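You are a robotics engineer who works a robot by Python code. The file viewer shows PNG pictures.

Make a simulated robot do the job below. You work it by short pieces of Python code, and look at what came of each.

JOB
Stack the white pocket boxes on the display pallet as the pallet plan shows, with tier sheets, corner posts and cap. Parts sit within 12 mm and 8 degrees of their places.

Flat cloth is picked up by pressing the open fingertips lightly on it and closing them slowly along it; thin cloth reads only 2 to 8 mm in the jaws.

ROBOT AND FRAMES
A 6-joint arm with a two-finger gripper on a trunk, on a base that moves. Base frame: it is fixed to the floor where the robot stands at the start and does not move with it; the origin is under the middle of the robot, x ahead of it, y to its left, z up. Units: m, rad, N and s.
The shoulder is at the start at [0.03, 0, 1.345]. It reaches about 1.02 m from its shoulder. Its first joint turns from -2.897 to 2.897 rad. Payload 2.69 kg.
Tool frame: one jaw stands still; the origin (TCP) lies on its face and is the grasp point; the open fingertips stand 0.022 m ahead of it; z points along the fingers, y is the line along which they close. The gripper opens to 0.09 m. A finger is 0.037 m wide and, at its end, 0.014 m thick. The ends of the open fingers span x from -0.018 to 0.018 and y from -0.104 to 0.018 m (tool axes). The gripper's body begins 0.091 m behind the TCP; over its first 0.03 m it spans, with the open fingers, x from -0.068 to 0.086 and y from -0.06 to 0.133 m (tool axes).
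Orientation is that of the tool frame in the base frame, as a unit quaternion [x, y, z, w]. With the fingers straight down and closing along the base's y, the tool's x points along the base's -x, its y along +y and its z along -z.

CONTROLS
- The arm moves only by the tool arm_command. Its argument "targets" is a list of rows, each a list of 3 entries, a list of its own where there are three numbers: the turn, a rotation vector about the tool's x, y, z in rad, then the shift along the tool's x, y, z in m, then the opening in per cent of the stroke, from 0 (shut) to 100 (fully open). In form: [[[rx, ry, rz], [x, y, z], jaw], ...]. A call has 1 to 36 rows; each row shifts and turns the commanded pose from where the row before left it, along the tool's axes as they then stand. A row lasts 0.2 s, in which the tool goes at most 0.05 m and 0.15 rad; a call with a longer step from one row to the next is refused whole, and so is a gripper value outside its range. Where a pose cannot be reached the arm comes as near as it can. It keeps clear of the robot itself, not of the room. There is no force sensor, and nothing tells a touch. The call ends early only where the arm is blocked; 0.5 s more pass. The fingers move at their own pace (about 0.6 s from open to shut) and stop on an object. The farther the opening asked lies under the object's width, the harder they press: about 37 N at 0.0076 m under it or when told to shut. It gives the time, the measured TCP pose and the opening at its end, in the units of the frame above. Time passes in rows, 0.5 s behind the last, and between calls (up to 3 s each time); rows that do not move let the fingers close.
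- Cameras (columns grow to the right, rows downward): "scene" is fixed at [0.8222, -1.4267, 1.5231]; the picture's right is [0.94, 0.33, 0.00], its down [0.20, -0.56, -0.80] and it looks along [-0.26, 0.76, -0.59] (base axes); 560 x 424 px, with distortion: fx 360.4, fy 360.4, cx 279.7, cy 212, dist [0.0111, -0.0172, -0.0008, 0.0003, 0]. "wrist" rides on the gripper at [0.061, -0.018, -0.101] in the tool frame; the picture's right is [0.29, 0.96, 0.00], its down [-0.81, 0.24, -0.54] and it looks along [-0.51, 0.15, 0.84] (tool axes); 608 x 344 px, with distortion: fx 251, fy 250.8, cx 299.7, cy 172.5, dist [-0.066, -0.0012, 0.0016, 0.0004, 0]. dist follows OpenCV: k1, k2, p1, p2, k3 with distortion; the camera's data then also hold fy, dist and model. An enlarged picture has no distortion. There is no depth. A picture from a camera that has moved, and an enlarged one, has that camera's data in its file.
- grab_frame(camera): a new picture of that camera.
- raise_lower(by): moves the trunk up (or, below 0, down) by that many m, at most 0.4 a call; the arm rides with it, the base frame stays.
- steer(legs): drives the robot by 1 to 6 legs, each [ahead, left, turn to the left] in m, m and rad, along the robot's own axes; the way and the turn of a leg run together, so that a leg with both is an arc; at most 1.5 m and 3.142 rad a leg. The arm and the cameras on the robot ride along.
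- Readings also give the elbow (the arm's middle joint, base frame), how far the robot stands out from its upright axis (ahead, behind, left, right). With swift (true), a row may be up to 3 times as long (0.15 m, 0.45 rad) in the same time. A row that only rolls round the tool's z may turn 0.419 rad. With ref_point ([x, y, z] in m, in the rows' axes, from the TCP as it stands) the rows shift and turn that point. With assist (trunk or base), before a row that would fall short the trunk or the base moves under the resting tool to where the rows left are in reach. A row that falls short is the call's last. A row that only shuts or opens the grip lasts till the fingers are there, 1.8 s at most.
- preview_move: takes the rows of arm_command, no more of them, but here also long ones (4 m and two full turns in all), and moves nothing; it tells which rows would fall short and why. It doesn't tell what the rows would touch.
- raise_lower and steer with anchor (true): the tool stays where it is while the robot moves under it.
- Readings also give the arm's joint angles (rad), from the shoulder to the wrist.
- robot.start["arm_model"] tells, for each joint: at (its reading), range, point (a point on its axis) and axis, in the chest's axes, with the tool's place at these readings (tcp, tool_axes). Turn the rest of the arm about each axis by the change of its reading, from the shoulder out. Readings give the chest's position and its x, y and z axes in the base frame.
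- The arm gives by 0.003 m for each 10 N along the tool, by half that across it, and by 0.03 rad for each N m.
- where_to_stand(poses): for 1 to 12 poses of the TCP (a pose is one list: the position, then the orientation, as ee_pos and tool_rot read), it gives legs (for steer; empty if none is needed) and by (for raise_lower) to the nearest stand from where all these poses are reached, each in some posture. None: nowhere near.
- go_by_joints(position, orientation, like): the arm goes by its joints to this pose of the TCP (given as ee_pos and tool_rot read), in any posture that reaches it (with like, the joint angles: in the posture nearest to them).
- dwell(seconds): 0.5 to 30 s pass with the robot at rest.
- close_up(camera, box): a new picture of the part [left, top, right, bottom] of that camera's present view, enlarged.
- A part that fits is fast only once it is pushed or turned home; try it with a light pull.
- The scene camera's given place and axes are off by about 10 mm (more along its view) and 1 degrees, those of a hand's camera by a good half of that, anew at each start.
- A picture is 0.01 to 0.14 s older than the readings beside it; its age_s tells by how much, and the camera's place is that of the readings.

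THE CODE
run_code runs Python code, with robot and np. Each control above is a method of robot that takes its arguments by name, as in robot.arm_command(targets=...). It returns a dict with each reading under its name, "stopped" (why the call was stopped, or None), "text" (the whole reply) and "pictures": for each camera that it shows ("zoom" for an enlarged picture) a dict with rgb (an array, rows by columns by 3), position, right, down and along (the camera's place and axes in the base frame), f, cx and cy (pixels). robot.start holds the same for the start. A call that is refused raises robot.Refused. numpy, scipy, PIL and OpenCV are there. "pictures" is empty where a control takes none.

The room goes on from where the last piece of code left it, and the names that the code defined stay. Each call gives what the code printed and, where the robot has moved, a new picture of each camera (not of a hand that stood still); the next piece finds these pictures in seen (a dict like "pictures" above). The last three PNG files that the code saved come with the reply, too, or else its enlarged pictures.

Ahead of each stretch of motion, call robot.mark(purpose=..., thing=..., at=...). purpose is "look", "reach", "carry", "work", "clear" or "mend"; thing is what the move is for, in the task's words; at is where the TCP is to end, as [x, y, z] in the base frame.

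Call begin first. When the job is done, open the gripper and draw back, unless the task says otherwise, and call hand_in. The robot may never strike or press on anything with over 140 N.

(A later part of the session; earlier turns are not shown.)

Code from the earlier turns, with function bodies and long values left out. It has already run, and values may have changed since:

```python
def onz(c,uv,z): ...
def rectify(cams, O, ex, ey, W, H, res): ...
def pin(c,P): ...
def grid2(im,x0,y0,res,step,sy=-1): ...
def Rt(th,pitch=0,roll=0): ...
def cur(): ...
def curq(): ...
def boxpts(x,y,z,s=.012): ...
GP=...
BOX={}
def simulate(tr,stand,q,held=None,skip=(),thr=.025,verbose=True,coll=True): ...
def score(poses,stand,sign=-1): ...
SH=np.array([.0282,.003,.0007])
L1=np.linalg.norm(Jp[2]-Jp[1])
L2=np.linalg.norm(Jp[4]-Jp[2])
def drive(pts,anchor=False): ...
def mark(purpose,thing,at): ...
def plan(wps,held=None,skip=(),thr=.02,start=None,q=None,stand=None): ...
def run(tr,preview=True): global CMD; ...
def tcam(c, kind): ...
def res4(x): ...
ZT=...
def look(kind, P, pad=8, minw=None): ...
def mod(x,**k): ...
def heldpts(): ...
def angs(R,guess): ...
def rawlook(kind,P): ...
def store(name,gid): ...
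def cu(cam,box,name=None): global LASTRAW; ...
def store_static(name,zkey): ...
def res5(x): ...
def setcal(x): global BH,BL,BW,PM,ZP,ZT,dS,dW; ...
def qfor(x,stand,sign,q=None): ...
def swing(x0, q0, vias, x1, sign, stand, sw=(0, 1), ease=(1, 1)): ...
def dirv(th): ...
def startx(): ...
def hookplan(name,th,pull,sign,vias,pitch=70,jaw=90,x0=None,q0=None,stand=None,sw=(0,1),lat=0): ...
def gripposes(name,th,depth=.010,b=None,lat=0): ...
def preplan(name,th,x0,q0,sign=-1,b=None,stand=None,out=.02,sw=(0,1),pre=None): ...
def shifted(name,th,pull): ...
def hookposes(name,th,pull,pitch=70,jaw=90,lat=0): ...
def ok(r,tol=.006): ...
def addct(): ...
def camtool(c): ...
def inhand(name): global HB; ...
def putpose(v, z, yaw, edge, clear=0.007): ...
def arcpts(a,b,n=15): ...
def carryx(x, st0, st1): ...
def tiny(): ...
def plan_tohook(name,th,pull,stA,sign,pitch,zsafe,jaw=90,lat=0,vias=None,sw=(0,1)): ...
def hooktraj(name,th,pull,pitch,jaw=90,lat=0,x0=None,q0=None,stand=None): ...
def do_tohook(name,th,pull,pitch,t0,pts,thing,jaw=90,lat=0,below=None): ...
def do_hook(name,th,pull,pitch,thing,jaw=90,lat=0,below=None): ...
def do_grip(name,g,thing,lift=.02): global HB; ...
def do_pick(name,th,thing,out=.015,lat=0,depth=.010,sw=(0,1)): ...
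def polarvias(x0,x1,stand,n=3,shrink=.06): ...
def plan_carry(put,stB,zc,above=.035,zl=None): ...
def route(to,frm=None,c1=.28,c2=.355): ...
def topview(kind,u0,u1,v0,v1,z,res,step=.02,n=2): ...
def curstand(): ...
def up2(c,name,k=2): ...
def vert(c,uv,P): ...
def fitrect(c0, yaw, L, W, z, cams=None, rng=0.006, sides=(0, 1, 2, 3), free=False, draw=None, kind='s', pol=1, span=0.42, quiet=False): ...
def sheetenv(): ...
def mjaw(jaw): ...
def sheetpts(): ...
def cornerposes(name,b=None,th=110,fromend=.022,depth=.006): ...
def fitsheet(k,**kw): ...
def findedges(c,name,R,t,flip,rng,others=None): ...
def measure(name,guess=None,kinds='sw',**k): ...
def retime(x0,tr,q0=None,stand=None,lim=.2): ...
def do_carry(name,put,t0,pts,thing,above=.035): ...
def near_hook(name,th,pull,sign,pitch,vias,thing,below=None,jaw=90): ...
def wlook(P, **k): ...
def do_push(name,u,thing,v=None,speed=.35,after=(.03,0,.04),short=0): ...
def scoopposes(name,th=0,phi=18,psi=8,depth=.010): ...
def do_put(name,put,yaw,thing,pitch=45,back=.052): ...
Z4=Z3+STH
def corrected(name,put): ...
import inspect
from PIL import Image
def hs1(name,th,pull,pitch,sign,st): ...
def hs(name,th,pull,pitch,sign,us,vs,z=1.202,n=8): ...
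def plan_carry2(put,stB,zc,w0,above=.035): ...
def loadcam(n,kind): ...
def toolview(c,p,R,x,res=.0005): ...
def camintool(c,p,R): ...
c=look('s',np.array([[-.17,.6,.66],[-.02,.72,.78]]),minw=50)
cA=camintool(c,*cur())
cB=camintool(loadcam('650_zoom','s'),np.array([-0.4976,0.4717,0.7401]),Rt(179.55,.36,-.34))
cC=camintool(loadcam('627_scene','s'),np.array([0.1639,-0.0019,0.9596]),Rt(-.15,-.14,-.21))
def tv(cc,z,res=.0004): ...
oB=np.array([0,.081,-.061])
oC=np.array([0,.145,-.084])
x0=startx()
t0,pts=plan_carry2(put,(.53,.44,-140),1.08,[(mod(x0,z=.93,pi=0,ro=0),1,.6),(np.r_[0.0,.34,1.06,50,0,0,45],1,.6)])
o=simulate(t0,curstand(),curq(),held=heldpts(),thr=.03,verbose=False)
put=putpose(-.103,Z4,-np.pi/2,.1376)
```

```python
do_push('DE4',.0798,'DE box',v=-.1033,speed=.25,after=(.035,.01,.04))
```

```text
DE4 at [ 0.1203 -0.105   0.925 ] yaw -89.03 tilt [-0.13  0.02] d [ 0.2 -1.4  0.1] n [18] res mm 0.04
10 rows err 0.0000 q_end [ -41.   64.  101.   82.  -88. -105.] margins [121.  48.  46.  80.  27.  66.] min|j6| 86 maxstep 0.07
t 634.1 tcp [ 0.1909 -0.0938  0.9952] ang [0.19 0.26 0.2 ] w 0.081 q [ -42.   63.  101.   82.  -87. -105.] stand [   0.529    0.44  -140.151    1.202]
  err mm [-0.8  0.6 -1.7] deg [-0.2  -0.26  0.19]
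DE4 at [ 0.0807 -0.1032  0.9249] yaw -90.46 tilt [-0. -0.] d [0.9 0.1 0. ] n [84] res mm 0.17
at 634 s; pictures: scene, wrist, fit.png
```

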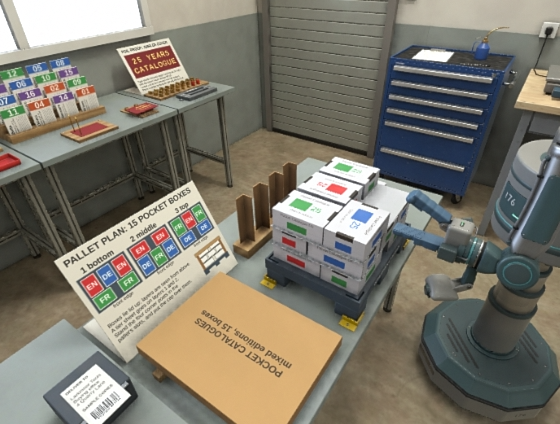

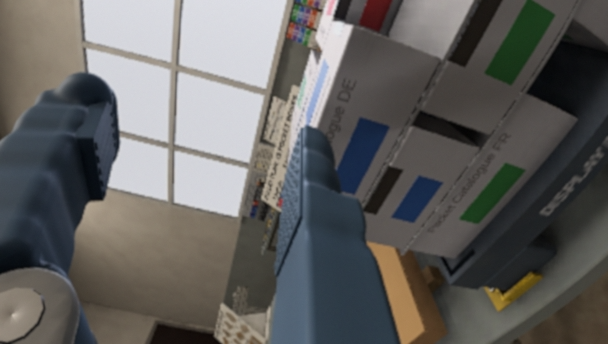

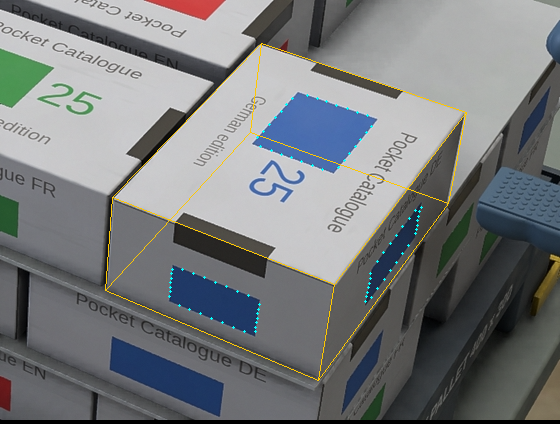

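```python
BOX['DE5']=[-.1048,.3995,ZT,-.0095]
x0=startx()
for stn,pit in [((.43,.80,-128),64),((.42,.83,-125),64)]:
    t0,pts,t2,q2,stA=plan_tohook('DE5',90,.154,stn,-1,pit,1.08,jaw=70,vias=[np.array([.16,-.10,1.07])])
    b=shifted('DE5',90,.154);pre,g=gripposes('DE5',90,.007,b=b);t3,q3=preplan('DE5',90,t2[-1],q2,b=b,stand=stA,out=.012,pre=pre)
print(t0.round(2))
```

```text
23 rows err 0.0000 q_end [  17.   42.   83. -149.  -44.   14.] margins [123.  56.  18.  15.  28.  69.] min|j6| 44 maxstep 0.19
[[   0.43    0.8  -128.  ]] [[-0.19 -0.32  0.21]]
drive: top 0.30 frame 0.38 bench 0.62 {} end tcp [-0.1048  0.3132  1.08  ]
22 rows err 0.0000 q_end [  31.   61.   96. -116.  -27.  -38.] margins [132.  46.  51.  16.  72. 129.] min|j6| 26 maxstep 0.07
11 rows err 0.0000 q_end [  64.  105.   58. -101.  -93.  -73.] margins [98. 13. 48. 48. 22. 99.] min|j6| 30 maxstep 0.18
   near: fixed-DE5 22mm@10
23 rows err 0.0000 q_end [  18.   44.   80. -150.  -44.   17.] margins [123.  56.  18.  14.  28.  69.] min|j6| 44 maxstep 0.19
[[   0.42    0.83 -125.  ]] [[-0.21 -0.34  0.26]]
drive: top 0.30 frame 0.39 bench 0.59 {} end tcp [-0.1048  0.3132  1.08  ]
22 rows err 0.0000 q_end [  31.   62.   95. -115.  -26.  -36.] margins [132.  45.  52.  15.  72. 131.] min|j6| 25 maxstep 0.07
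11 rows err 0.0000 q_end [ 64. 104.  62. -99. -92. -76.] margins [99. 14. 48. 49. 23. 96.] min|j6| 29 maxstep 0.17
   near: fixed-DE5 22mm@10
[[ 0.19 -0.1   1.01  3.65  0.01  0.82 89.01]
 [ 0.19 -0.1   1.02 11.2   0.46  2.58 87.3 ]
 [ 0.18 -0.1   1.04 18.52  1.49  5.06 85.78]
 [ 0.18 -0.1   1.05 25.56  2.85  8.31 84.37]
 [ 0.17 -0.1   1.06 32.35  4.36 12.19 83.02]
 [ 0.16 -0.1   1.07 39.    5.91 16.52 81.71]
 [ 0.16 -0.1   1.07 45.5   7.44 21.07 80.43]
 [ 0.15 -0.1   1.07 51.7   8.75 25.57 79.2 ]
 [ 0.14 -0.1   1.07 57.66  9.82 29.79 78.01]
 [ 0.13 -0.09  1.07 63.45 10.76 33.5  76.84]
 [ 0.12 -0.09  1.07 69.11 11.71 36.49 75.69]
 [ 0.11 -0.08  1.08 74.64 12.88 38.59 74.54]
 [ 0.1  -0.07  1.08 79.98 14.52 39.71 73.39]
 [ 0.08 -0.06  1.08 85.03 16.89 39.82 72.22]
 [ 0.07 -0.05  1.08 89.59 20.23 38.96 71.03]
 [ 0.05 -0.04  1.08 93.42 24.66 37.27 70.  ]
 [ 0.04 -0.03  1.08 96.23 30.17 34.85 70.  ]
 [ 0.02 -0.02  1.08 97.7  36.58 31.7  70.  ]
 [-0.01 -0.    1.08 97.46 43.37 27.79 70.  ]
 [-0.03  0.02  1.08 95.11 50.17 22.73 70.  ]
 [-0.06  0.04  1.08 89.85 56.68 15.66 70.  ]
 [-0.09  0.06  1.08 80.48 62.18  5.55 70.  ]
 [-0.11  0.08  1.08 74.85 64.    0.   70.  ]]
at 634 s; pictures: none, as the robot has not moved
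```

```python
t0,pts,t2,q2,stA=plan_tohook('DE5',90,.154,(.425,.82,-126),-1,64,1.12,jaw=70,vias=[np.array([.16,-.10,1.10])])
o=simulate(t0,curstand(),curq(),thr=.06)
assert all(v[0]>.03 or v[1]<2 for v in o[4].values())
mark('reach','DE box',hookposes('DE5',90,.154,64,70)[1])
r=run(t0);ok(r,.01);r=drive(pts);assert not r['stopped']
measure('DE5',kinds='w',draw='fit.png');print(BOX['DE5'])
```

```text
23 rows err 0.0000 q_end [  18.   41.   79. -151.  -48.   19.] margins [123.  56.  16.  13.  28.  69.] min|j6| 48 maxstep 0.20
[[   0.42    0.82 -126.  ]] [[-0.21 -0.34  0.25]]
drive: top 0.30 frame 0.39 bench 0.60 {} end tcp [-0.1048  0.3132  1.12  ]
23 rows err 0.0000 q_end [  31.   62.   95. -116.  -27.  -36.] margins [132.  45.  52.  13.  68. 131.] min|j6| 26 maxstep 0.07
23 rows err 0.0000 q_end [  18.   41.   79. -151.  -48.   19.] margins [123.  56.  16.  13.  28.  69.] min|j6| 48 maxstep 0.20
   near: fixed-DE4 34mm@0
t 640.0 tcp [-0.1074  0.0794  1.1227] ang [75.8  64.1   0.15] w 0.0632 q [  17.   39.   80. -152.  -48.   20.] stand [   0.526    0.444 -140.151    1.201]
  err mm [1.3 1.1 2.7] deg [ 0.08 -0.09 -0.18]
t 642.8 tcp [-0.0978  0.3103  1.1223] ang [89.88 64.01  0.2 ] w 0.0632 q [  17.   39.   80. -152.  -48.   20.] stand [   0.429    0.817 -126.113    1.2  ]
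DE5 at [-0.1059  0.4001  0.7209] yaw -0.42 tilt [ 0. -0.] d [-1.1  0.6 -0. ] n [28] res mm 0.05
[np.float64(-0.10588403034909936), np.float64(0.4001114591213064), np.float64(0.7208556317906087), np.float64(-0.007410422448393547)]
at 643 s; pictures: scene, wrist, fit.png
```

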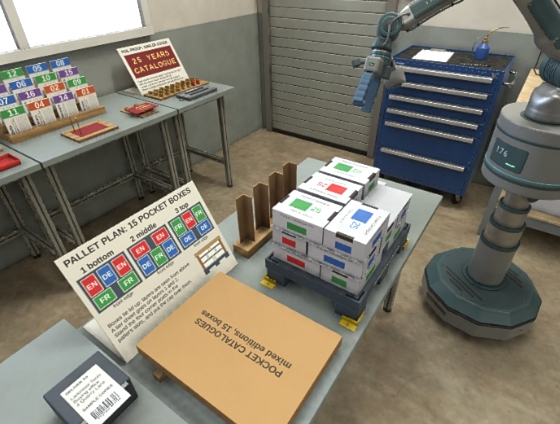

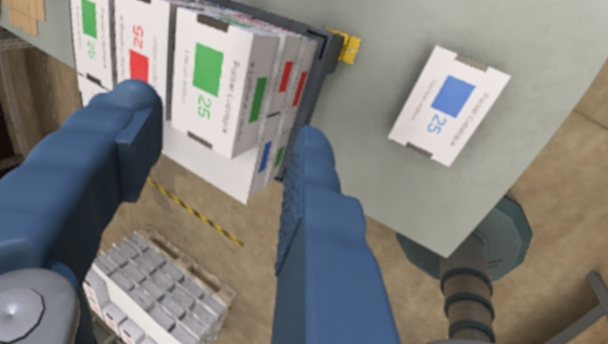

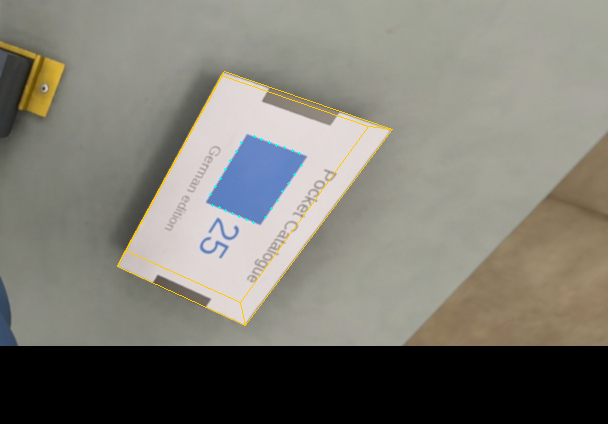

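```python
t2,q2=hooktraj('DE5',90,.154,64,70);mark('work','DE box: slide it to an overhang',t2[-1]);r=run(t2);ok(r)
measure('DE5',shifted('DE5',90,.154),kinds='w',draw='fit.png');measure('DE5',kinds='s')
c=wlook(np.array([[-.25,.5,ZT],[.05,.62,ZT],[-.25,.62,ZT],[.05,.5,ZT]]))
Image.fromarray(np.array(grid2(rectify([c],np.array([-.28,.64,ZT]),np.array([1.,0,0]),np.array([0,-1.,0]),.45,.14,.0005),-.28,.64,.0005,.02))).save('a.png')
```

```text
23 rows err 0.0000 q_end [  31.   62.   94. -118.  -27.  -35.] margins [132.  45.  53.  13.  68. 132.] min|j6| 26 maxstep 0.07
t 647.8 tcp [-0.1053  0.4716  0.8206] ang [89.62 64.   -0.06] w 0.0632 q [  31.   61.   95. -116.  -27.  -36.] stand [   0.429    0.817 -126.113    1.2  ]
  err mm [ 0.5 -1.2  1.7] deg [-0.    0.02 -0.33]
DE5 at [-0.1051  0.5534  0.7209] yaw -1.17 tilt [-0.  0.] d [ 0.8 -0.7 -0. ] n [28] res mm 0.06
DE5 at [-0.104   0.553   0.7209] yaw -0.96 tilt [-0.  0.] d [ 1.2 -0.3 -0. ] n [37] res mm 0.19
at 648 s; pictures: scene, wrist, fit.png, a.png
```

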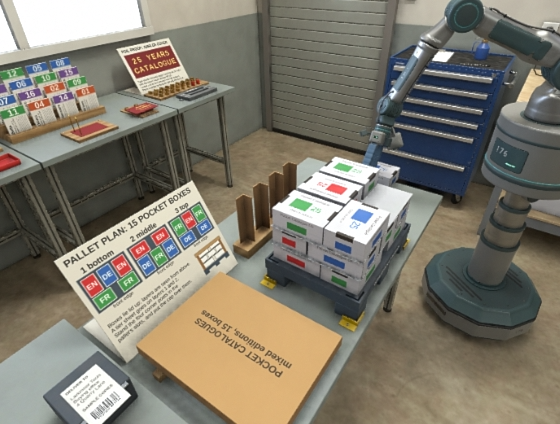

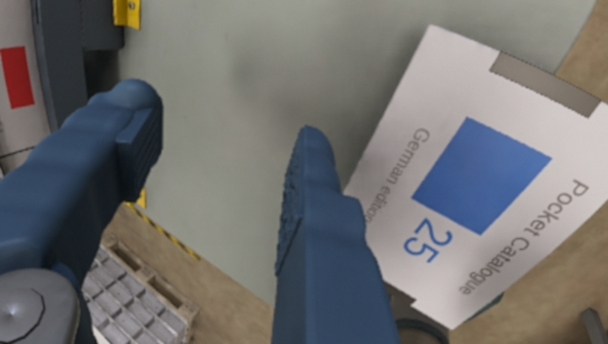

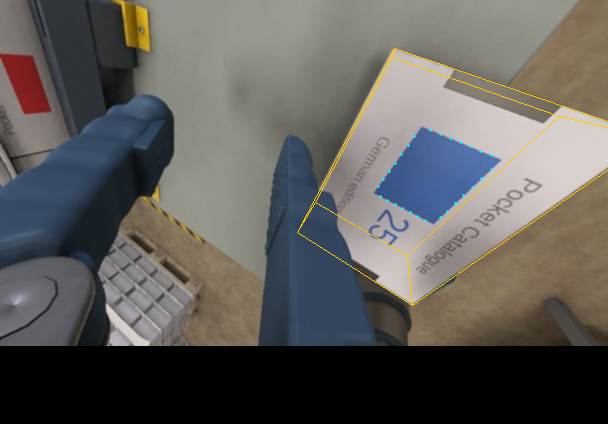

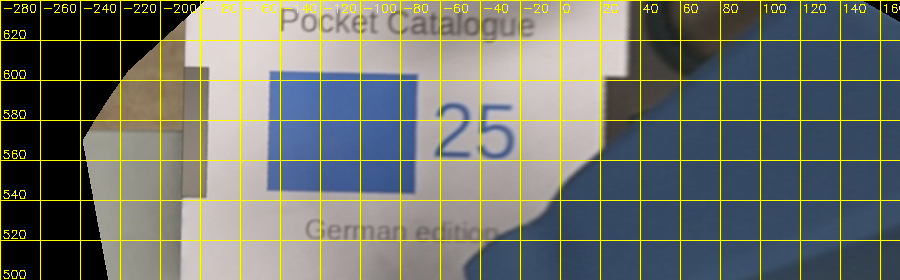

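```python
BOX['DE5']=[-.1046,.5533,ZT,np.radians(-1.05)]
do_pick('DE5',90,'DE box',out=.012,depth=.006)
put=putpose(.103,Z4,-np.pi/2,.1372);print(put)
x0=startx()
t0,pts=plan_carry2(put,(.50,.66,-128),1.10,[(mod(x0,dv=.01,z=.93,pi=0,ro=0),1,.6),(np.r_[-0.02,.42,1.07,50,0,0,45],1,.6)])
print(t0.round(2))
```

```text
11 rows err 0.0000 q_end [ 65. 104.  60. -99. -93. -75.] margins [98. 14. 49. 48. 22. 97.] min|j6| 29 maxstep 0.17
   near: fixed-DE5 23mm@10
t 651.1 tcp [-0.1048  0.6532  0.713 ] ang [89.2   0.27  0.21] w 0.0891 q [  65.  104.   60. -100.  -93.  -74.] stand [   0.43     0.82  -126.113    1.2  ]
  err mm [-2.   0.6 -0.9] deg [ 0.27 -0.21  0.25]
13 rows err 0.0000 q_end [ 59.  99.  68. -94. -91. -77.] margins [100.  14.  58.  65.  23.  95.] min|j6| 91 maxstep 0.05
   near: fixed-table 10mm@3
t 655.8 tcp [-0.104   0.6036  0.7419] ang [89.04 -0.11 -0.23] w 0.0574 q [ 59.  99.  69. -94. -91. -78.] stand [   0.429    0.819 -126.113    1.201]
  err mm [-0.3  1.1  0.7] deg [-0.11  0.23  0.09]
in hand [-0.0001  0.0003  0.0502] yaw -89.95 n 26
DE5 at [-0.1042  0.5544  0.7417] yaw -0.90 tilt [-0.23 -0.11] d [0.5 1.  0. ] n [62] res mm 0.15
[ 0.1662  0.1031  0.9252 -0.0473  0.      0.     45.    ]
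17 rows err 0.0000 q_end [ -29.   52.  103.   82.  -86. -115.] margins [104.  21.  10.  69.  20.  57.] min|j6| 84 maxstep 0.34
   near: fixed-table 26mm@0
[[   0.5     0.66 -128.  ]] hand before drive [0.11 0.25 1.1  1.84]
drive: top 0.32 frame 0.40 bench 0.62 {} end tcp [0.1662 0.1031 1.1   ]
5 rows err 0.0000 q_end [ -29.   69.   94.   82.  -87. -107.] margins [135.  49.  45.  82.  28.  58.] min|j6| 86 maxstep 0.10
   near: fixed-sheet2 23mm@4
[[-0.1   0.6   0.76 89.04 -0.1  -0.21 45.  ]
 [-0.1   0.61  0.8  89.04 -0.08 -0.16 45.  ]
 [-0.1   0.61  0.85 89.04 -0.05 -0.1  45.  ]
 [-0.1   0.61  0.89 88.3  -0.02 -0.05 45.  ]
 [-0.1   0.59  0.93 85.21 -0.01 -0.01 45.  ]
 [-0.08  0.57  0.96 79.71 -0.   -0.   45.  ]
 [-0.07  0.53  0.99 72.48  0.    0.   45.  ]
 [-0.05  0.5   1.02 65.17  0.    0.   45.  ]
 [-0.04  0.46  1.04 57.84  0.    0.   45.  ]
 [-0.02  0.43  1.06 50.27  0.    0.   45.  ]
 [ 0.    0.39  1.07 42.43  0.   -0.   45.  ]
 [ 0.02  0.37  1.08 34.33 -0.    0.   45.  ]
 [ 0.05  0.34  1.08 26.18  0.   -0.   45.  ]
 [ 0.07  0.31  1.09 18.03 -0.    0.   45.  ]
 [ 0.09  0.28  1.09  9.89  0.    0.   45.  ]
 [ 0.11  0.26  1.1   3.85 -0.    0.   45.  ]
 [ 0.11  0.25  1.1   1.84  0.    0.   45.  ]]
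at 656 s; pictures: scene, wrist, fit.png
```

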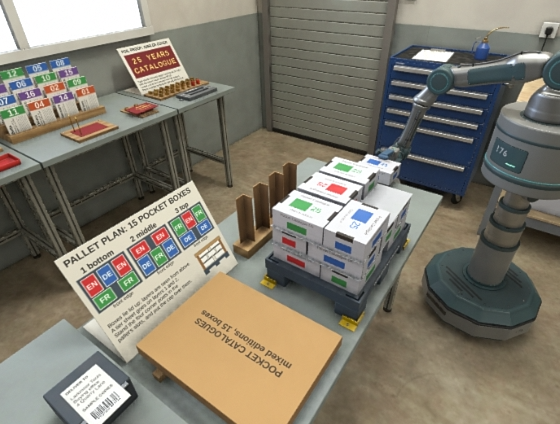

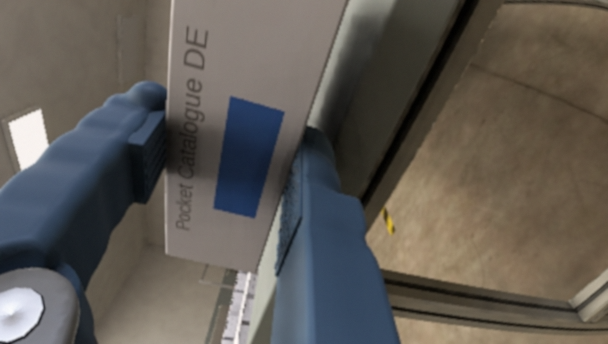

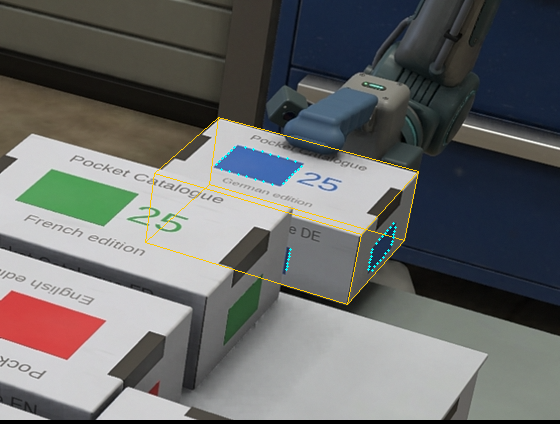

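```python
do_carry('DE5',put,t0,pts,'DE box')
```

```text
t 660.7 tcp [0.1158 0.2499 1.1019] ang [1.63 0.44 0.35] w 0.0574 q [ -30.   51.  104.   83.  -86. -115.] stand [   0.432    0.814 -126.113    1.202]
  err mm [ 2.3 -1.1  1.9] deg [-0.34 -0.46 -0.21]
t 662.5 tcp [0.1652 0.107  1.1018] ang [-0.17  0.26  0.2 ] w 0.0574 q [ -30.   51.  103.   83.  -86. -115.] stand [   0.498    0.663 -128.004    1.202]
5 rows err 0.0000 q_end [ -30.   70.   93.   82.  -87. -107.] margins [134.  48.  45.  81.  28.  58.] min|j6| 86 maxstep 0.10
t 664.7 tcp [0.165  0.1041 0.9598] ang [ 0.12 -0.05  0.06] w 0.0574 q [ -30.   69.   94.   82.  -88. -107.] stand [   0.498    0.663 -128.004    1.202]
  err mm [-1.2  1.  -0.4] deg [-0.06  0.05  0.17]
in hand [-0.0002  0.0003  0.0505] yaw -89.89 n 28
DE5 at [0.1137 0.1053 0.9596] yaw -90.50 tilt [ 0.06 -0.05] d [-0.8  1.5  0. ] n [56] res mm 0.10
at 665 s; pictures: scene, wrist, fit.png
```

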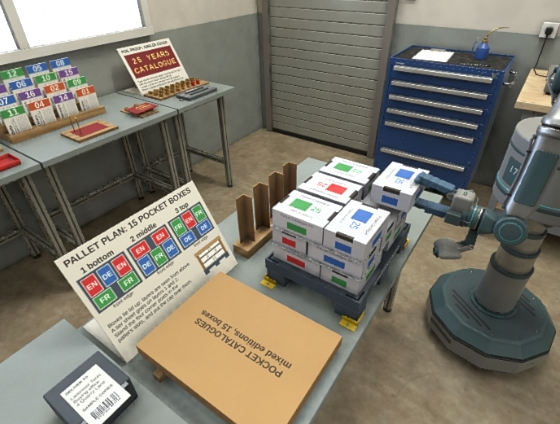

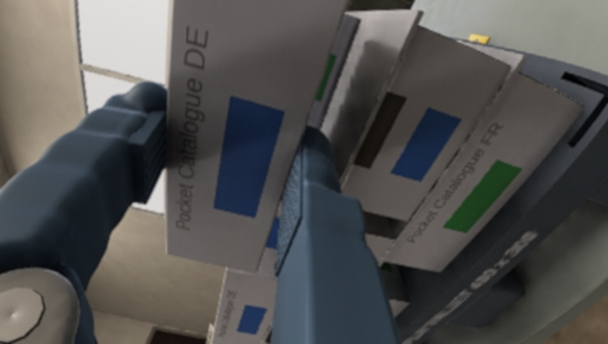

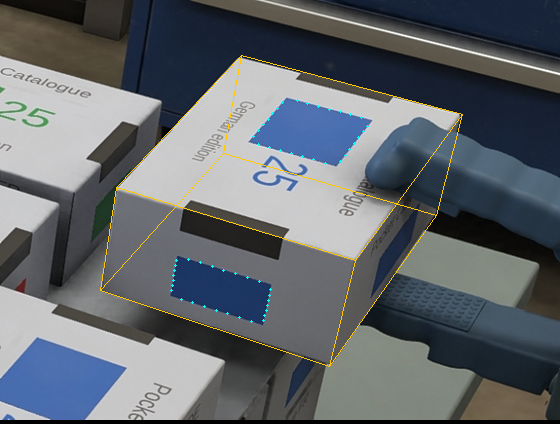

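```python
put=putpose(.103,Z4,-np.pi/2,.1372);put[3]=.3
do_put('DE5',corrected('DE5',put),-np.pi/2,'DE box',pitch=0)
```

```text
16 rows err 0.0000 q_end [ -34.   70.   94.   86.  -89. -106.] margins [129.  43.  53.  77.  26.  65.] min|j6| 87 maxstep 0.06
   near: fixed-sheet2 8mm@2, fixed-DE3 8mm@2
t 668.5 tcp [0.2096 0.1018 0.9573] ang [ 0.07 -0.01 -0.11] w 0.0804 q [ -34.   69.   94.   87.  -89. -107.] stand [   0.5      0.662 -128.004    1.202]
  err mm [0.  0.2 0.4] deg [0.11 0.01 0.07]
DE5 at [0.1156 0.1035 0.9249] yaw -90.67 tilt [-0. -0.] d [-0.7  1.9  0. ] n [47] res mm 0.09
at 669 s; pictures: scene, wrist, fit.png
```

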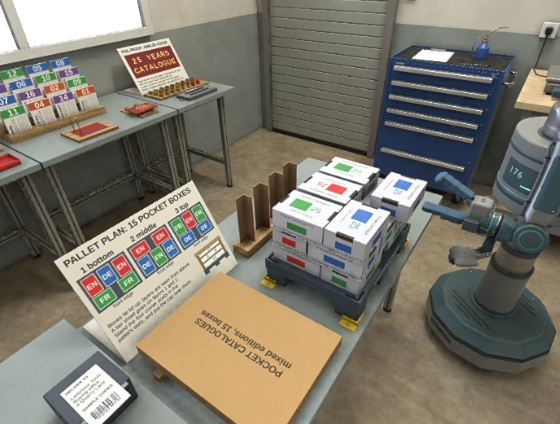

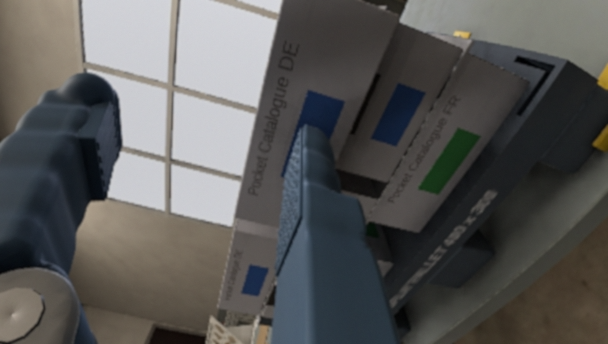

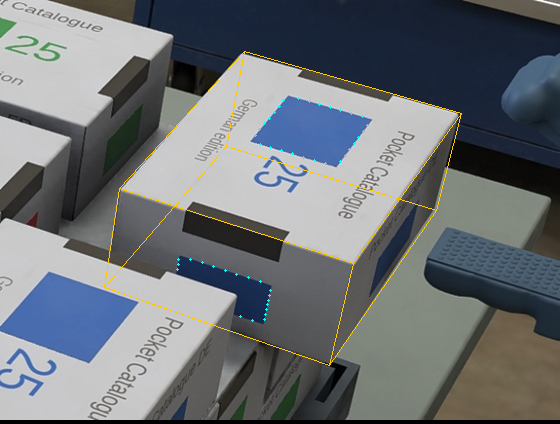

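```python
do_push('DE5',.0798,'DE box',v=.103,speed=.25,after=(.035,.0,.05))
```

```text
DE5 at [0.1183 0.1036 0.925 ] yaw -90.80 tilt [ 0.03 -0.01] d [2.7 0.  0.1] n [15] res mm 0.04
9 rows err 0.0000 q_end [ -32.   63.   98.   85.  -88. -109.] margins [130.  48.  49.  78.  26.  63.] min|j6| 87 maxstep 0.07
t 670.8 tcp [0.1932 0.1036 1.0054] ang [-0.44  0.09  0.28] w 0.0804 q [ -33.   63.   98.   85.  -88. -109.] stand [   0.499    0.662 -128.004    1.202]
  err mm [-0.6  0.6 -1.5] deg [-0.28 -0.09 -0.45]
DE5 at [0.0834 0.104  0.9249] yaw -90.98 tilt [-0. -0.] d [3.6 1.  0. ] n [49] res mm 0.10
at 671 s; pictures: scene, wrist, fit.png
```

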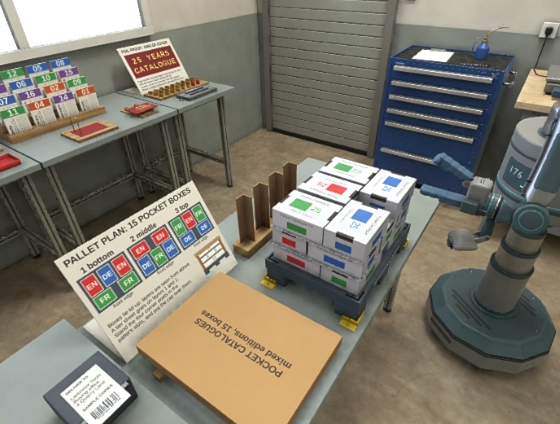

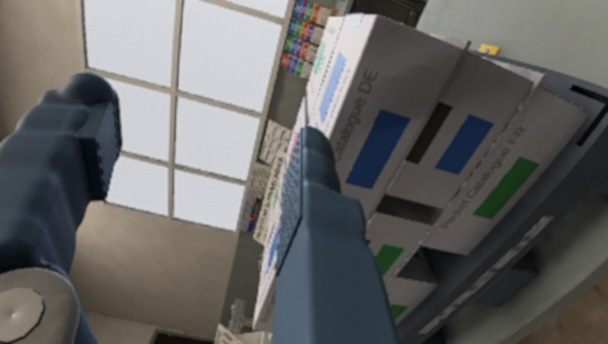

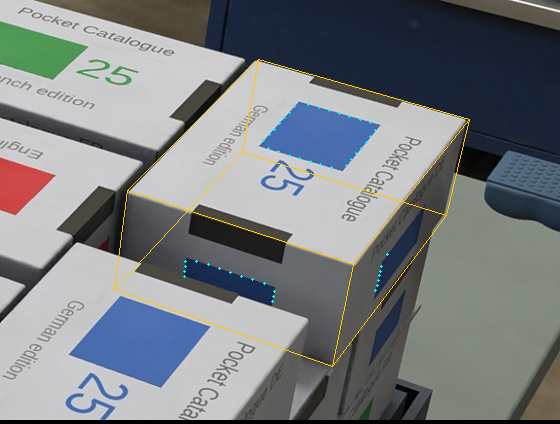

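```python
x0=startx();e=np.array([.1556,.112,.957,0,0,0,90])
mark('work','DE box',e)
tr=plan([(mod(e,du=.014),.5,.2),(e,.12,.1),(e,1,.1,.35),(mod(e,du=.02),.5,.2),(mod(e,du=.04,dz=.07),.8,.3)],skip=['DE5'],thr=.012);r=run(tr);ok(r)
measure('DE5',[.080,.104,Z4,-np.pi/2],kinds='s',draw='fit.png')
for k in('FR4','EN5','FR5','DE4'):measure(k,kinds='s')
tiny()
```

```text
12 rows err 0.0000 q_end [ -33.   60.  101.   85.  -88. -109.] margins [131.  48.  46.  79.  27.  63.] min|j6| 87 maxstep 0.07
t 673.8 tcp [0.1966 0.1111 1.0288] ang [ 0.24  0.03 -0.18] w 0.0804 q [ -33.   60.  101.   85.  -88. -109.] stand [   0.5      0.663 -128.004    1.202]
  err mm [ 1.  -0.9  1.8] deg [ 0.18 -0.03  0.24]
DE5 at [0.0809 0.1041 0.9249] yaw -90.59 tilt [-0. -0.] d [0.9 0.1 0. ] n [41] res mm 0.10
FR4 at [-0.0562 -0.1251  0.9249] yaw -179.70 tilt [ 0. -0.] d [-0.8 -0.2  0. ] n [56] res mm 0.20
EN5 at [-0.0564  0.0006  0.9249] yaw 179.91 tilt [ 0. -0.] d [-0.8  0.   0. ] n [30] res mm 0.04
FR5 at [-0.0547  0.1265  0.9249] yaw 179.70 tilt [0. 0.] d [-0.2 -0.1  0. ] n [28] res mm 0.01
DE4 at [ 0.0807 -0.1031  0.9249] yaw -90.44 tilt [-0. -0.] d [-0.   0.1  0. ] n [84] res mm 0.17
at 674 s; pictures: scene, wrist, fit.png
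```

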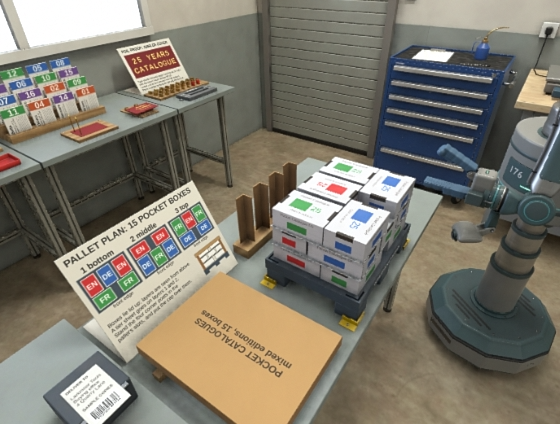

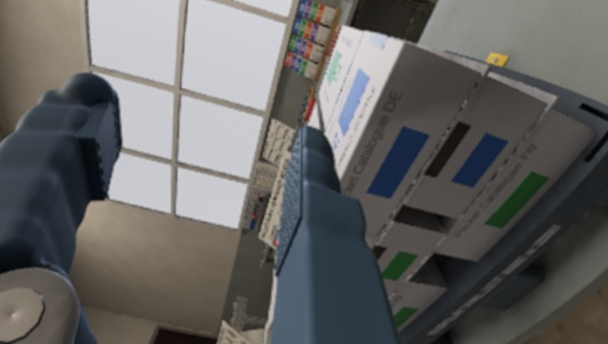

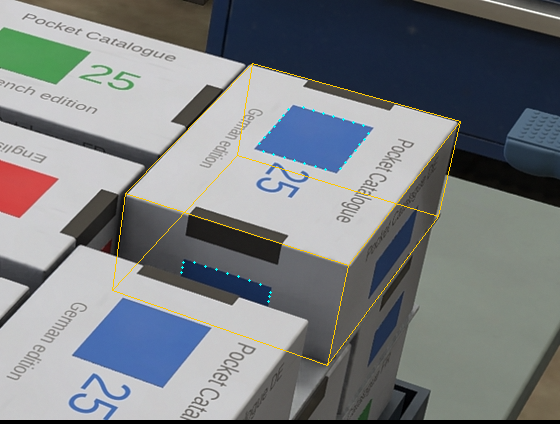

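```python
cP=look('s',boxpts((-.32,-.245),(-.165,.17),(.72,.94)),pad=2);up2(cP,'a.png')
c=cu('scene',[140,190,250,290]);up2(c,'b.png')
c=look('s',boxpts((.09,.16),(-.21,-.14),(.76,.82)),pad=2,minw=50);up2(c,'n.png');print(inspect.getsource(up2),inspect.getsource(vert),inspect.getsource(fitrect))
```

```text
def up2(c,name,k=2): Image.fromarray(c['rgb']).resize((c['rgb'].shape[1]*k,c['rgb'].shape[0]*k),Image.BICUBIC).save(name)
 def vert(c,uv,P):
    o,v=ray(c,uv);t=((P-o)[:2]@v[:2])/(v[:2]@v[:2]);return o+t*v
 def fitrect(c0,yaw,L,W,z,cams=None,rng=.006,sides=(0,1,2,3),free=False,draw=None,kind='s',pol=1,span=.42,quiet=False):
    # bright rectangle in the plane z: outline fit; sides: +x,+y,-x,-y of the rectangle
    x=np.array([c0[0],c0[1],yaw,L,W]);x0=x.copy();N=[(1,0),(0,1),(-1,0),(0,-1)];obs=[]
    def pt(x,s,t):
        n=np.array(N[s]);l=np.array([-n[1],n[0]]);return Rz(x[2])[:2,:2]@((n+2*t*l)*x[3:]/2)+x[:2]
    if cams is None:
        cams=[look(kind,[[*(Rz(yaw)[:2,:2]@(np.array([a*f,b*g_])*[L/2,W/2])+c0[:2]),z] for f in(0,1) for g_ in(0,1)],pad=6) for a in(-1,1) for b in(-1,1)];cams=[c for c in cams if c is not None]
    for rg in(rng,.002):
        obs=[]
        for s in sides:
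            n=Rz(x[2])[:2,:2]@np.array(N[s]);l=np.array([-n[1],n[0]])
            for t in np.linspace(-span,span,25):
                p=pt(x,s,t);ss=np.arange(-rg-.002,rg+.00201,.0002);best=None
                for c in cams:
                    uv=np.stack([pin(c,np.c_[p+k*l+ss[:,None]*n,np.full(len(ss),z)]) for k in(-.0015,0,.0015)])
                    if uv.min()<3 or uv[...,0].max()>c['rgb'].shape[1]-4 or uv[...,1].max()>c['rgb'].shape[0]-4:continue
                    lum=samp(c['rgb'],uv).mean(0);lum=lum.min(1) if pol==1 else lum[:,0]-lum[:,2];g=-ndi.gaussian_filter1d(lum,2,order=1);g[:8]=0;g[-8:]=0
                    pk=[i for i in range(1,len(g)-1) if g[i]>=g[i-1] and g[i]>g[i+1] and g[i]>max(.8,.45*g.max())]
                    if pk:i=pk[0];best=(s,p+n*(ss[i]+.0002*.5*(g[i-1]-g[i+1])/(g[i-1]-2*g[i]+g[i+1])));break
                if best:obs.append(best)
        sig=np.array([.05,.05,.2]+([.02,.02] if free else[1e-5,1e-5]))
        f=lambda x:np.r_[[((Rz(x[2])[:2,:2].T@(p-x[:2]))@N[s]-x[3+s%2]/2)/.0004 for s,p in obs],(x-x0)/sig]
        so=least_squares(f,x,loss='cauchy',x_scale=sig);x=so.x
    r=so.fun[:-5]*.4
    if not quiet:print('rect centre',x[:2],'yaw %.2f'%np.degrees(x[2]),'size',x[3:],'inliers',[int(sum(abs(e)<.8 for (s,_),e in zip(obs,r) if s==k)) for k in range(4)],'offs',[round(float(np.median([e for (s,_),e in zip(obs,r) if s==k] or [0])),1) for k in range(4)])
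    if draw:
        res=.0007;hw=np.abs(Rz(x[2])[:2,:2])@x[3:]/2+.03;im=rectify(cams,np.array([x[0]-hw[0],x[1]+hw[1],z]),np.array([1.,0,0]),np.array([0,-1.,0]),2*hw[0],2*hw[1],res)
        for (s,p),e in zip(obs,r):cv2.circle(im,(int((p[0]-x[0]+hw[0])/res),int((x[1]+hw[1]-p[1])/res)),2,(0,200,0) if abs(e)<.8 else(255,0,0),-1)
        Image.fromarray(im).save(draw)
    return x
at 674 s; pictures: a.png, b.png, n.png
```

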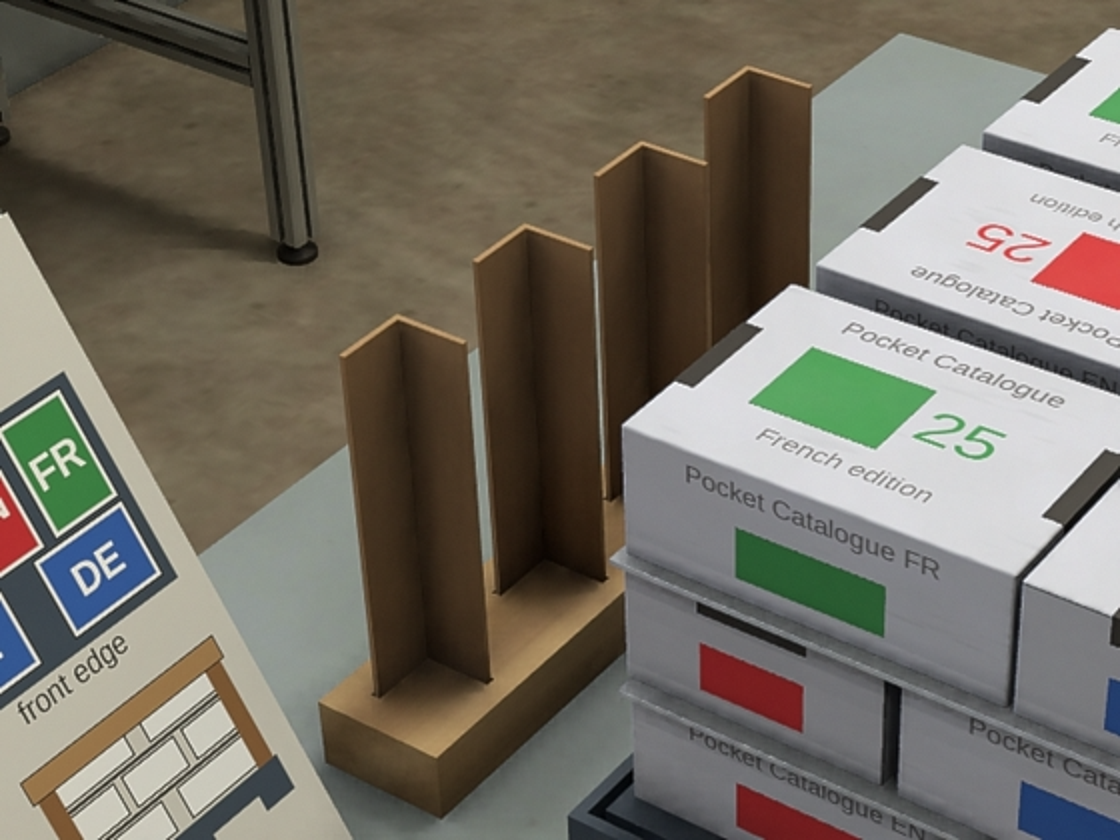

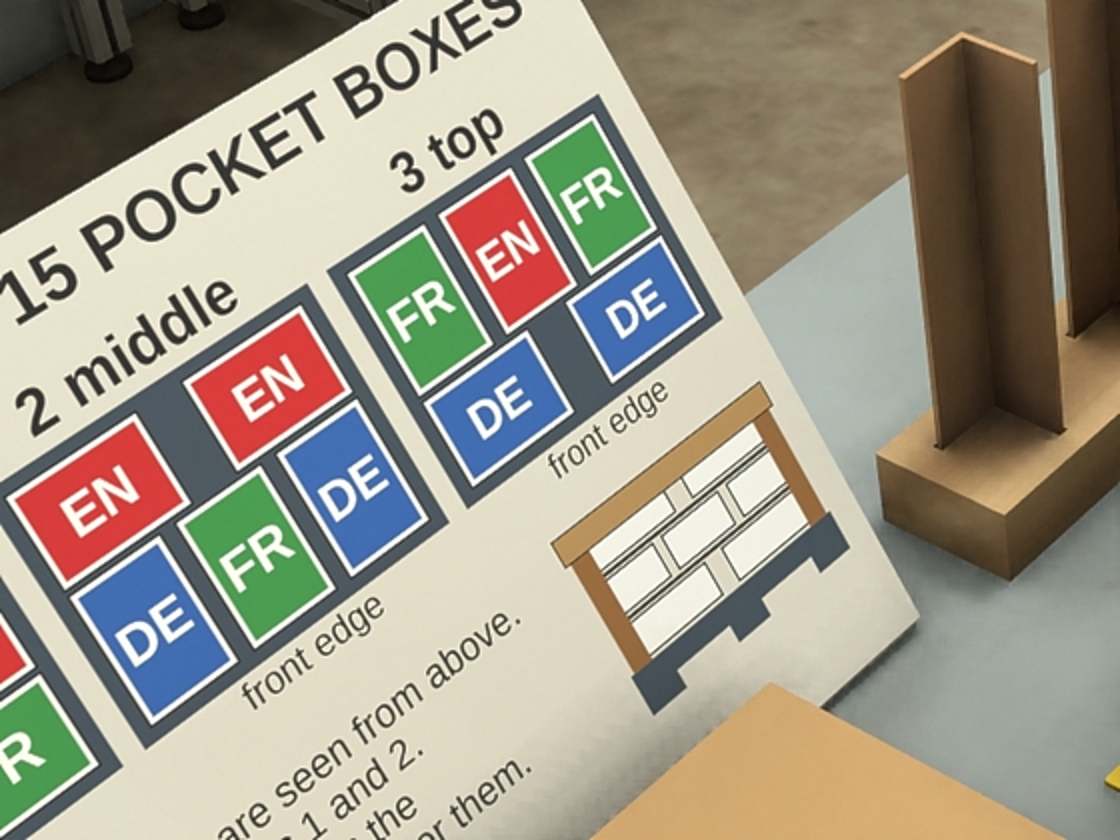

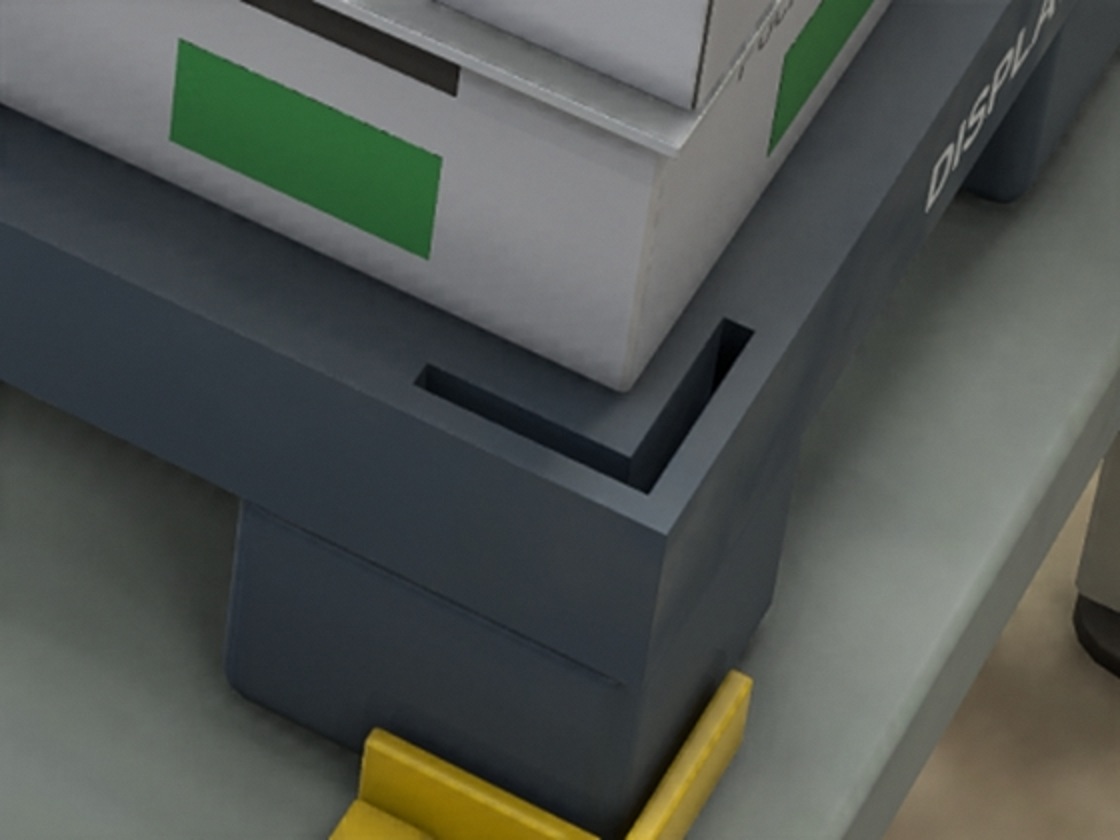

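```python
print(L1,L2,SH)
PK=[np.array([-.273,-.110+.0853*i,.926,90,90,0]) for i in range(4)]
CORN={'BR':(-1,1,90),'FR':(1,1,0),'FL':(1,-1,-90),'BL':(-1,-1,180)}
def slotpose(k,z=1.0,ax=.023):
    su,sv,th=CORN[k];R=Rt(th,90);return np.r_[np.array([su*.144,sv*.194,z])-R[:,0]*ax,th,90,0]
for st in[(.52,0,-180,1.2),(.50,.0,-180,1.2),(.50,.1,-165,1.2),(.50,.2,-150,1.2),(.50,.0,-180,1.3)]:
    print(st)
    for nm,x in [('p%d'%i,p) for i,p in enumerate(PK)]+[('p0up',mod(PK[0],z=1.05))]+[(k,slotpose(k)) for k in CORN]:
        s,Q=score([x],st,1);print('  ',nm,round(s),None if Q is None else Q[0])
```

```text
0.40757748956486795 0.3764556414771865 [0.0282 0.003  0.0007]
(0.52, 0, -180, 1.2)
   p0 0 [  -8.   78.   31.    0.   71. -172.]
   p1 -6 [  -2.   76.   36.    0.   68. -178.]
   p2 -3 [  5.  76.  35.   0.  69. 175.]
   p3 3 [ 11.  82.  23.   0.  75. 169.]
   p0up 0 [  -8.   71.   27.    0.   82. -172.]
   BR 10 [ 18.  48.  81.   0.  51. 162.]
   FR 15 [  27.   23.  132.    0.   25. -117.]
   FL 19 [-27.  25. 127.   0.  28.  27.]
   BL 44 [-15.  50.  77.   0.  53. 105.]
(0.5, 0.0, -180, 1.2)
   p0 0 [  -8.   72.   44.    0.   64. -172.]
   p1 -6 [  -2.   70.   47.    0.   62. -178.]
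   p2 -3 [  5.  71.  46.   0.  63. 175.]
   p3 3 [ 11.  74.  40.   0.  66. 169.]
   p0up 0 [  -8.   64.   42.    0.   75. -172.]
   BR 10 [ 18.  46.  86.   0.  49. 162.]
   FR 12 [  28.   21.  135.    0.   24. -118.]
   FL 17 [-29.  24. 130.   0.  26.  28.]
   BL 42 [-15.  47.  82.   0.  50. 105.]
(0.5, 0.1, -165, 1.2)
   p0 7 [   0.   78.   30.    0.   71. -165.]
   p1 1 [   6.   73.   42.    0.   65. -171.]
   p2 -6 [  13.   71.   46.    0.   63. -178.]
   p3 -4 [ 19.  71.  46.   0.  63. 176.]
   p0up 6 [   0.   71.   26.    0.   83. -165.]
   BR 2 [ 25.  43.  91.   0.  46. 170.]
   FR 7 [  29.   19.  140.    0.   21. -104.]
   FL 22 [-24.  28. 121.   0.  31.  39.]
   BL 46 [ -8.  52.  74.   0.  55. 113.]
(0.5, 0.2, -150, 1.2)
   p0 -99 None
   p1 4 [  15.   81.   24.    0.   75. -165.]
   p2 1 [  21.   74.   39.    0.   67. -171.]
   p3 -5 [  27.   72.   45.    0.   64. -177.]
   p0up -99 None
   BR -7 [ 31.  43.  92.   0.  45. 179.]
   FR 6 [ 28.  18. 141.   0.  21. -88.]
   FL 28 [-17.  35. 109.   0.  37.  46.]
   BL 40 [  0.  59.  60.   0.  62. 120.]
(0.5, 0.0, -180, 1.3)
   p0 0 [  -8.   83.   37.    0.   60. -172.]
   p1 -6 [  -2.   81.   41.    0.   58. -178.]
   p2 -3 [  5.  81.  40.   0.  59. 175.]
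   p3 3 [ 11.  85.  32.   0.  63. 169.]
   p0up 0 [  -8.   70.   44.    0.   66. -172.]
   BR 10 [ 18.  55.  85.   0.  40. 162.]
   FR 0 [  28.   37.  134.    1.    9. -118.]
   FL 3 [-29.  38. 130.   1.  12.  28.]
   BL 33 [-15.  57.  82.   0.  42. 105.]
at 674 s; pictures: none, as the robot has not moved
```

```python
for st,ids,cs in[((.465,.36,-160,1.2),(3,2),('BR','FR')),((.455,.36,-160,1.2),(3,2),('BR','FR')),((.465,-.31,-195,1.2),(0,1),('BL','FL')),((.455,-.31,-195,1.2),(0,1),('BL','FL'))]:
    print(st)
    for nm,x in [('p%d'%i,PK[i]) for i in ids]+[('p%dup'%i,mod(PK[i],z=1.05)) for i in ids]+[(k,slotpose(k,1.01,.024)) for k in cs]:
        s,Q=score([x],st,1);print('  ',nm,round(s),None if Q is None else Q[0])
# what stands on the floor along the table's front
ims=[]
for n in('631_wrist','663_wrist','667_wrist'):
    ims.append(np.array(Image.open('pics/%s.png'%n).convert('RGB')))
c=cu('scene',[340,220,500,340]);up2(c,'a.png')
c=tcam(c,'s');print(onz(c,(330,315),0.0))
```

```text
(0.465, 0.36, -160, 1.2)
   p3 8 [   4.   69.   50.    0.   61. -164.]
   p2 14 [  -2.   77.   34.    0.   69. -158.]
   p3up 8 [   4.   61.   48.    0.   72. -164.]
   p2up 11 [  -2.   69.   31.    0.   80. -158.]
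   BR 7 [   5.   40.   96.    0.   44. -165.]
   FR 8 [-11.  18. 139.   0.  23. -59.]
(0.455, 0.36, -160, 1.2)
   p3 8 [   4.   67.   54.    0.   59. -164.]
   p2 14 [  -2.   74.   40.    0.   66. -158.]
   p3up 8 [   4.   58.   52.    0.   70. -164.]
   p2up 14 [  -2.   66.   38.    0.   77. -158.]
   BR 7 [   4.   39.   98.    0.   43. -165.]
   FR 7 [-12.  17. 140.   0.  23. -58.]
(0.465, -0.31, -195, 1.2)
   p0 7 [  0.  68.  51.   0.  60. 165.]
   p1 14 [  7.  75.  37.   0.  68. 158.]
   p0up 7 [  0.  60.  49.   0.  71. 165.]
   p1up 14 [  7.  67.  34.   0.  79. 158.]
   BL 38 [-2. 42. 92.  0. 46. 77.]
   FL 7 [  4.  17. 140.   0.  23. -20.]
(0.455, -0.31, -195, 1.2)
   p0 8 [  1.  67.  55.   0.  58. 164.]
   p1 14 [  7.  72.  43.   0.  65. 158.]
   p0up 8 [  1.  58.  54.   0.  69. 164.]
   p1up 14 [  7.  64.  40.   0.  75. 158.]
   BL 37 [-2. 41. 94.  0. 45. 77.]
   FL 5 [  5.  16. 142.   0.  22. -20.]
[0.2828 0.6565 0.    ]
at 674 s; pictures: a.png
```

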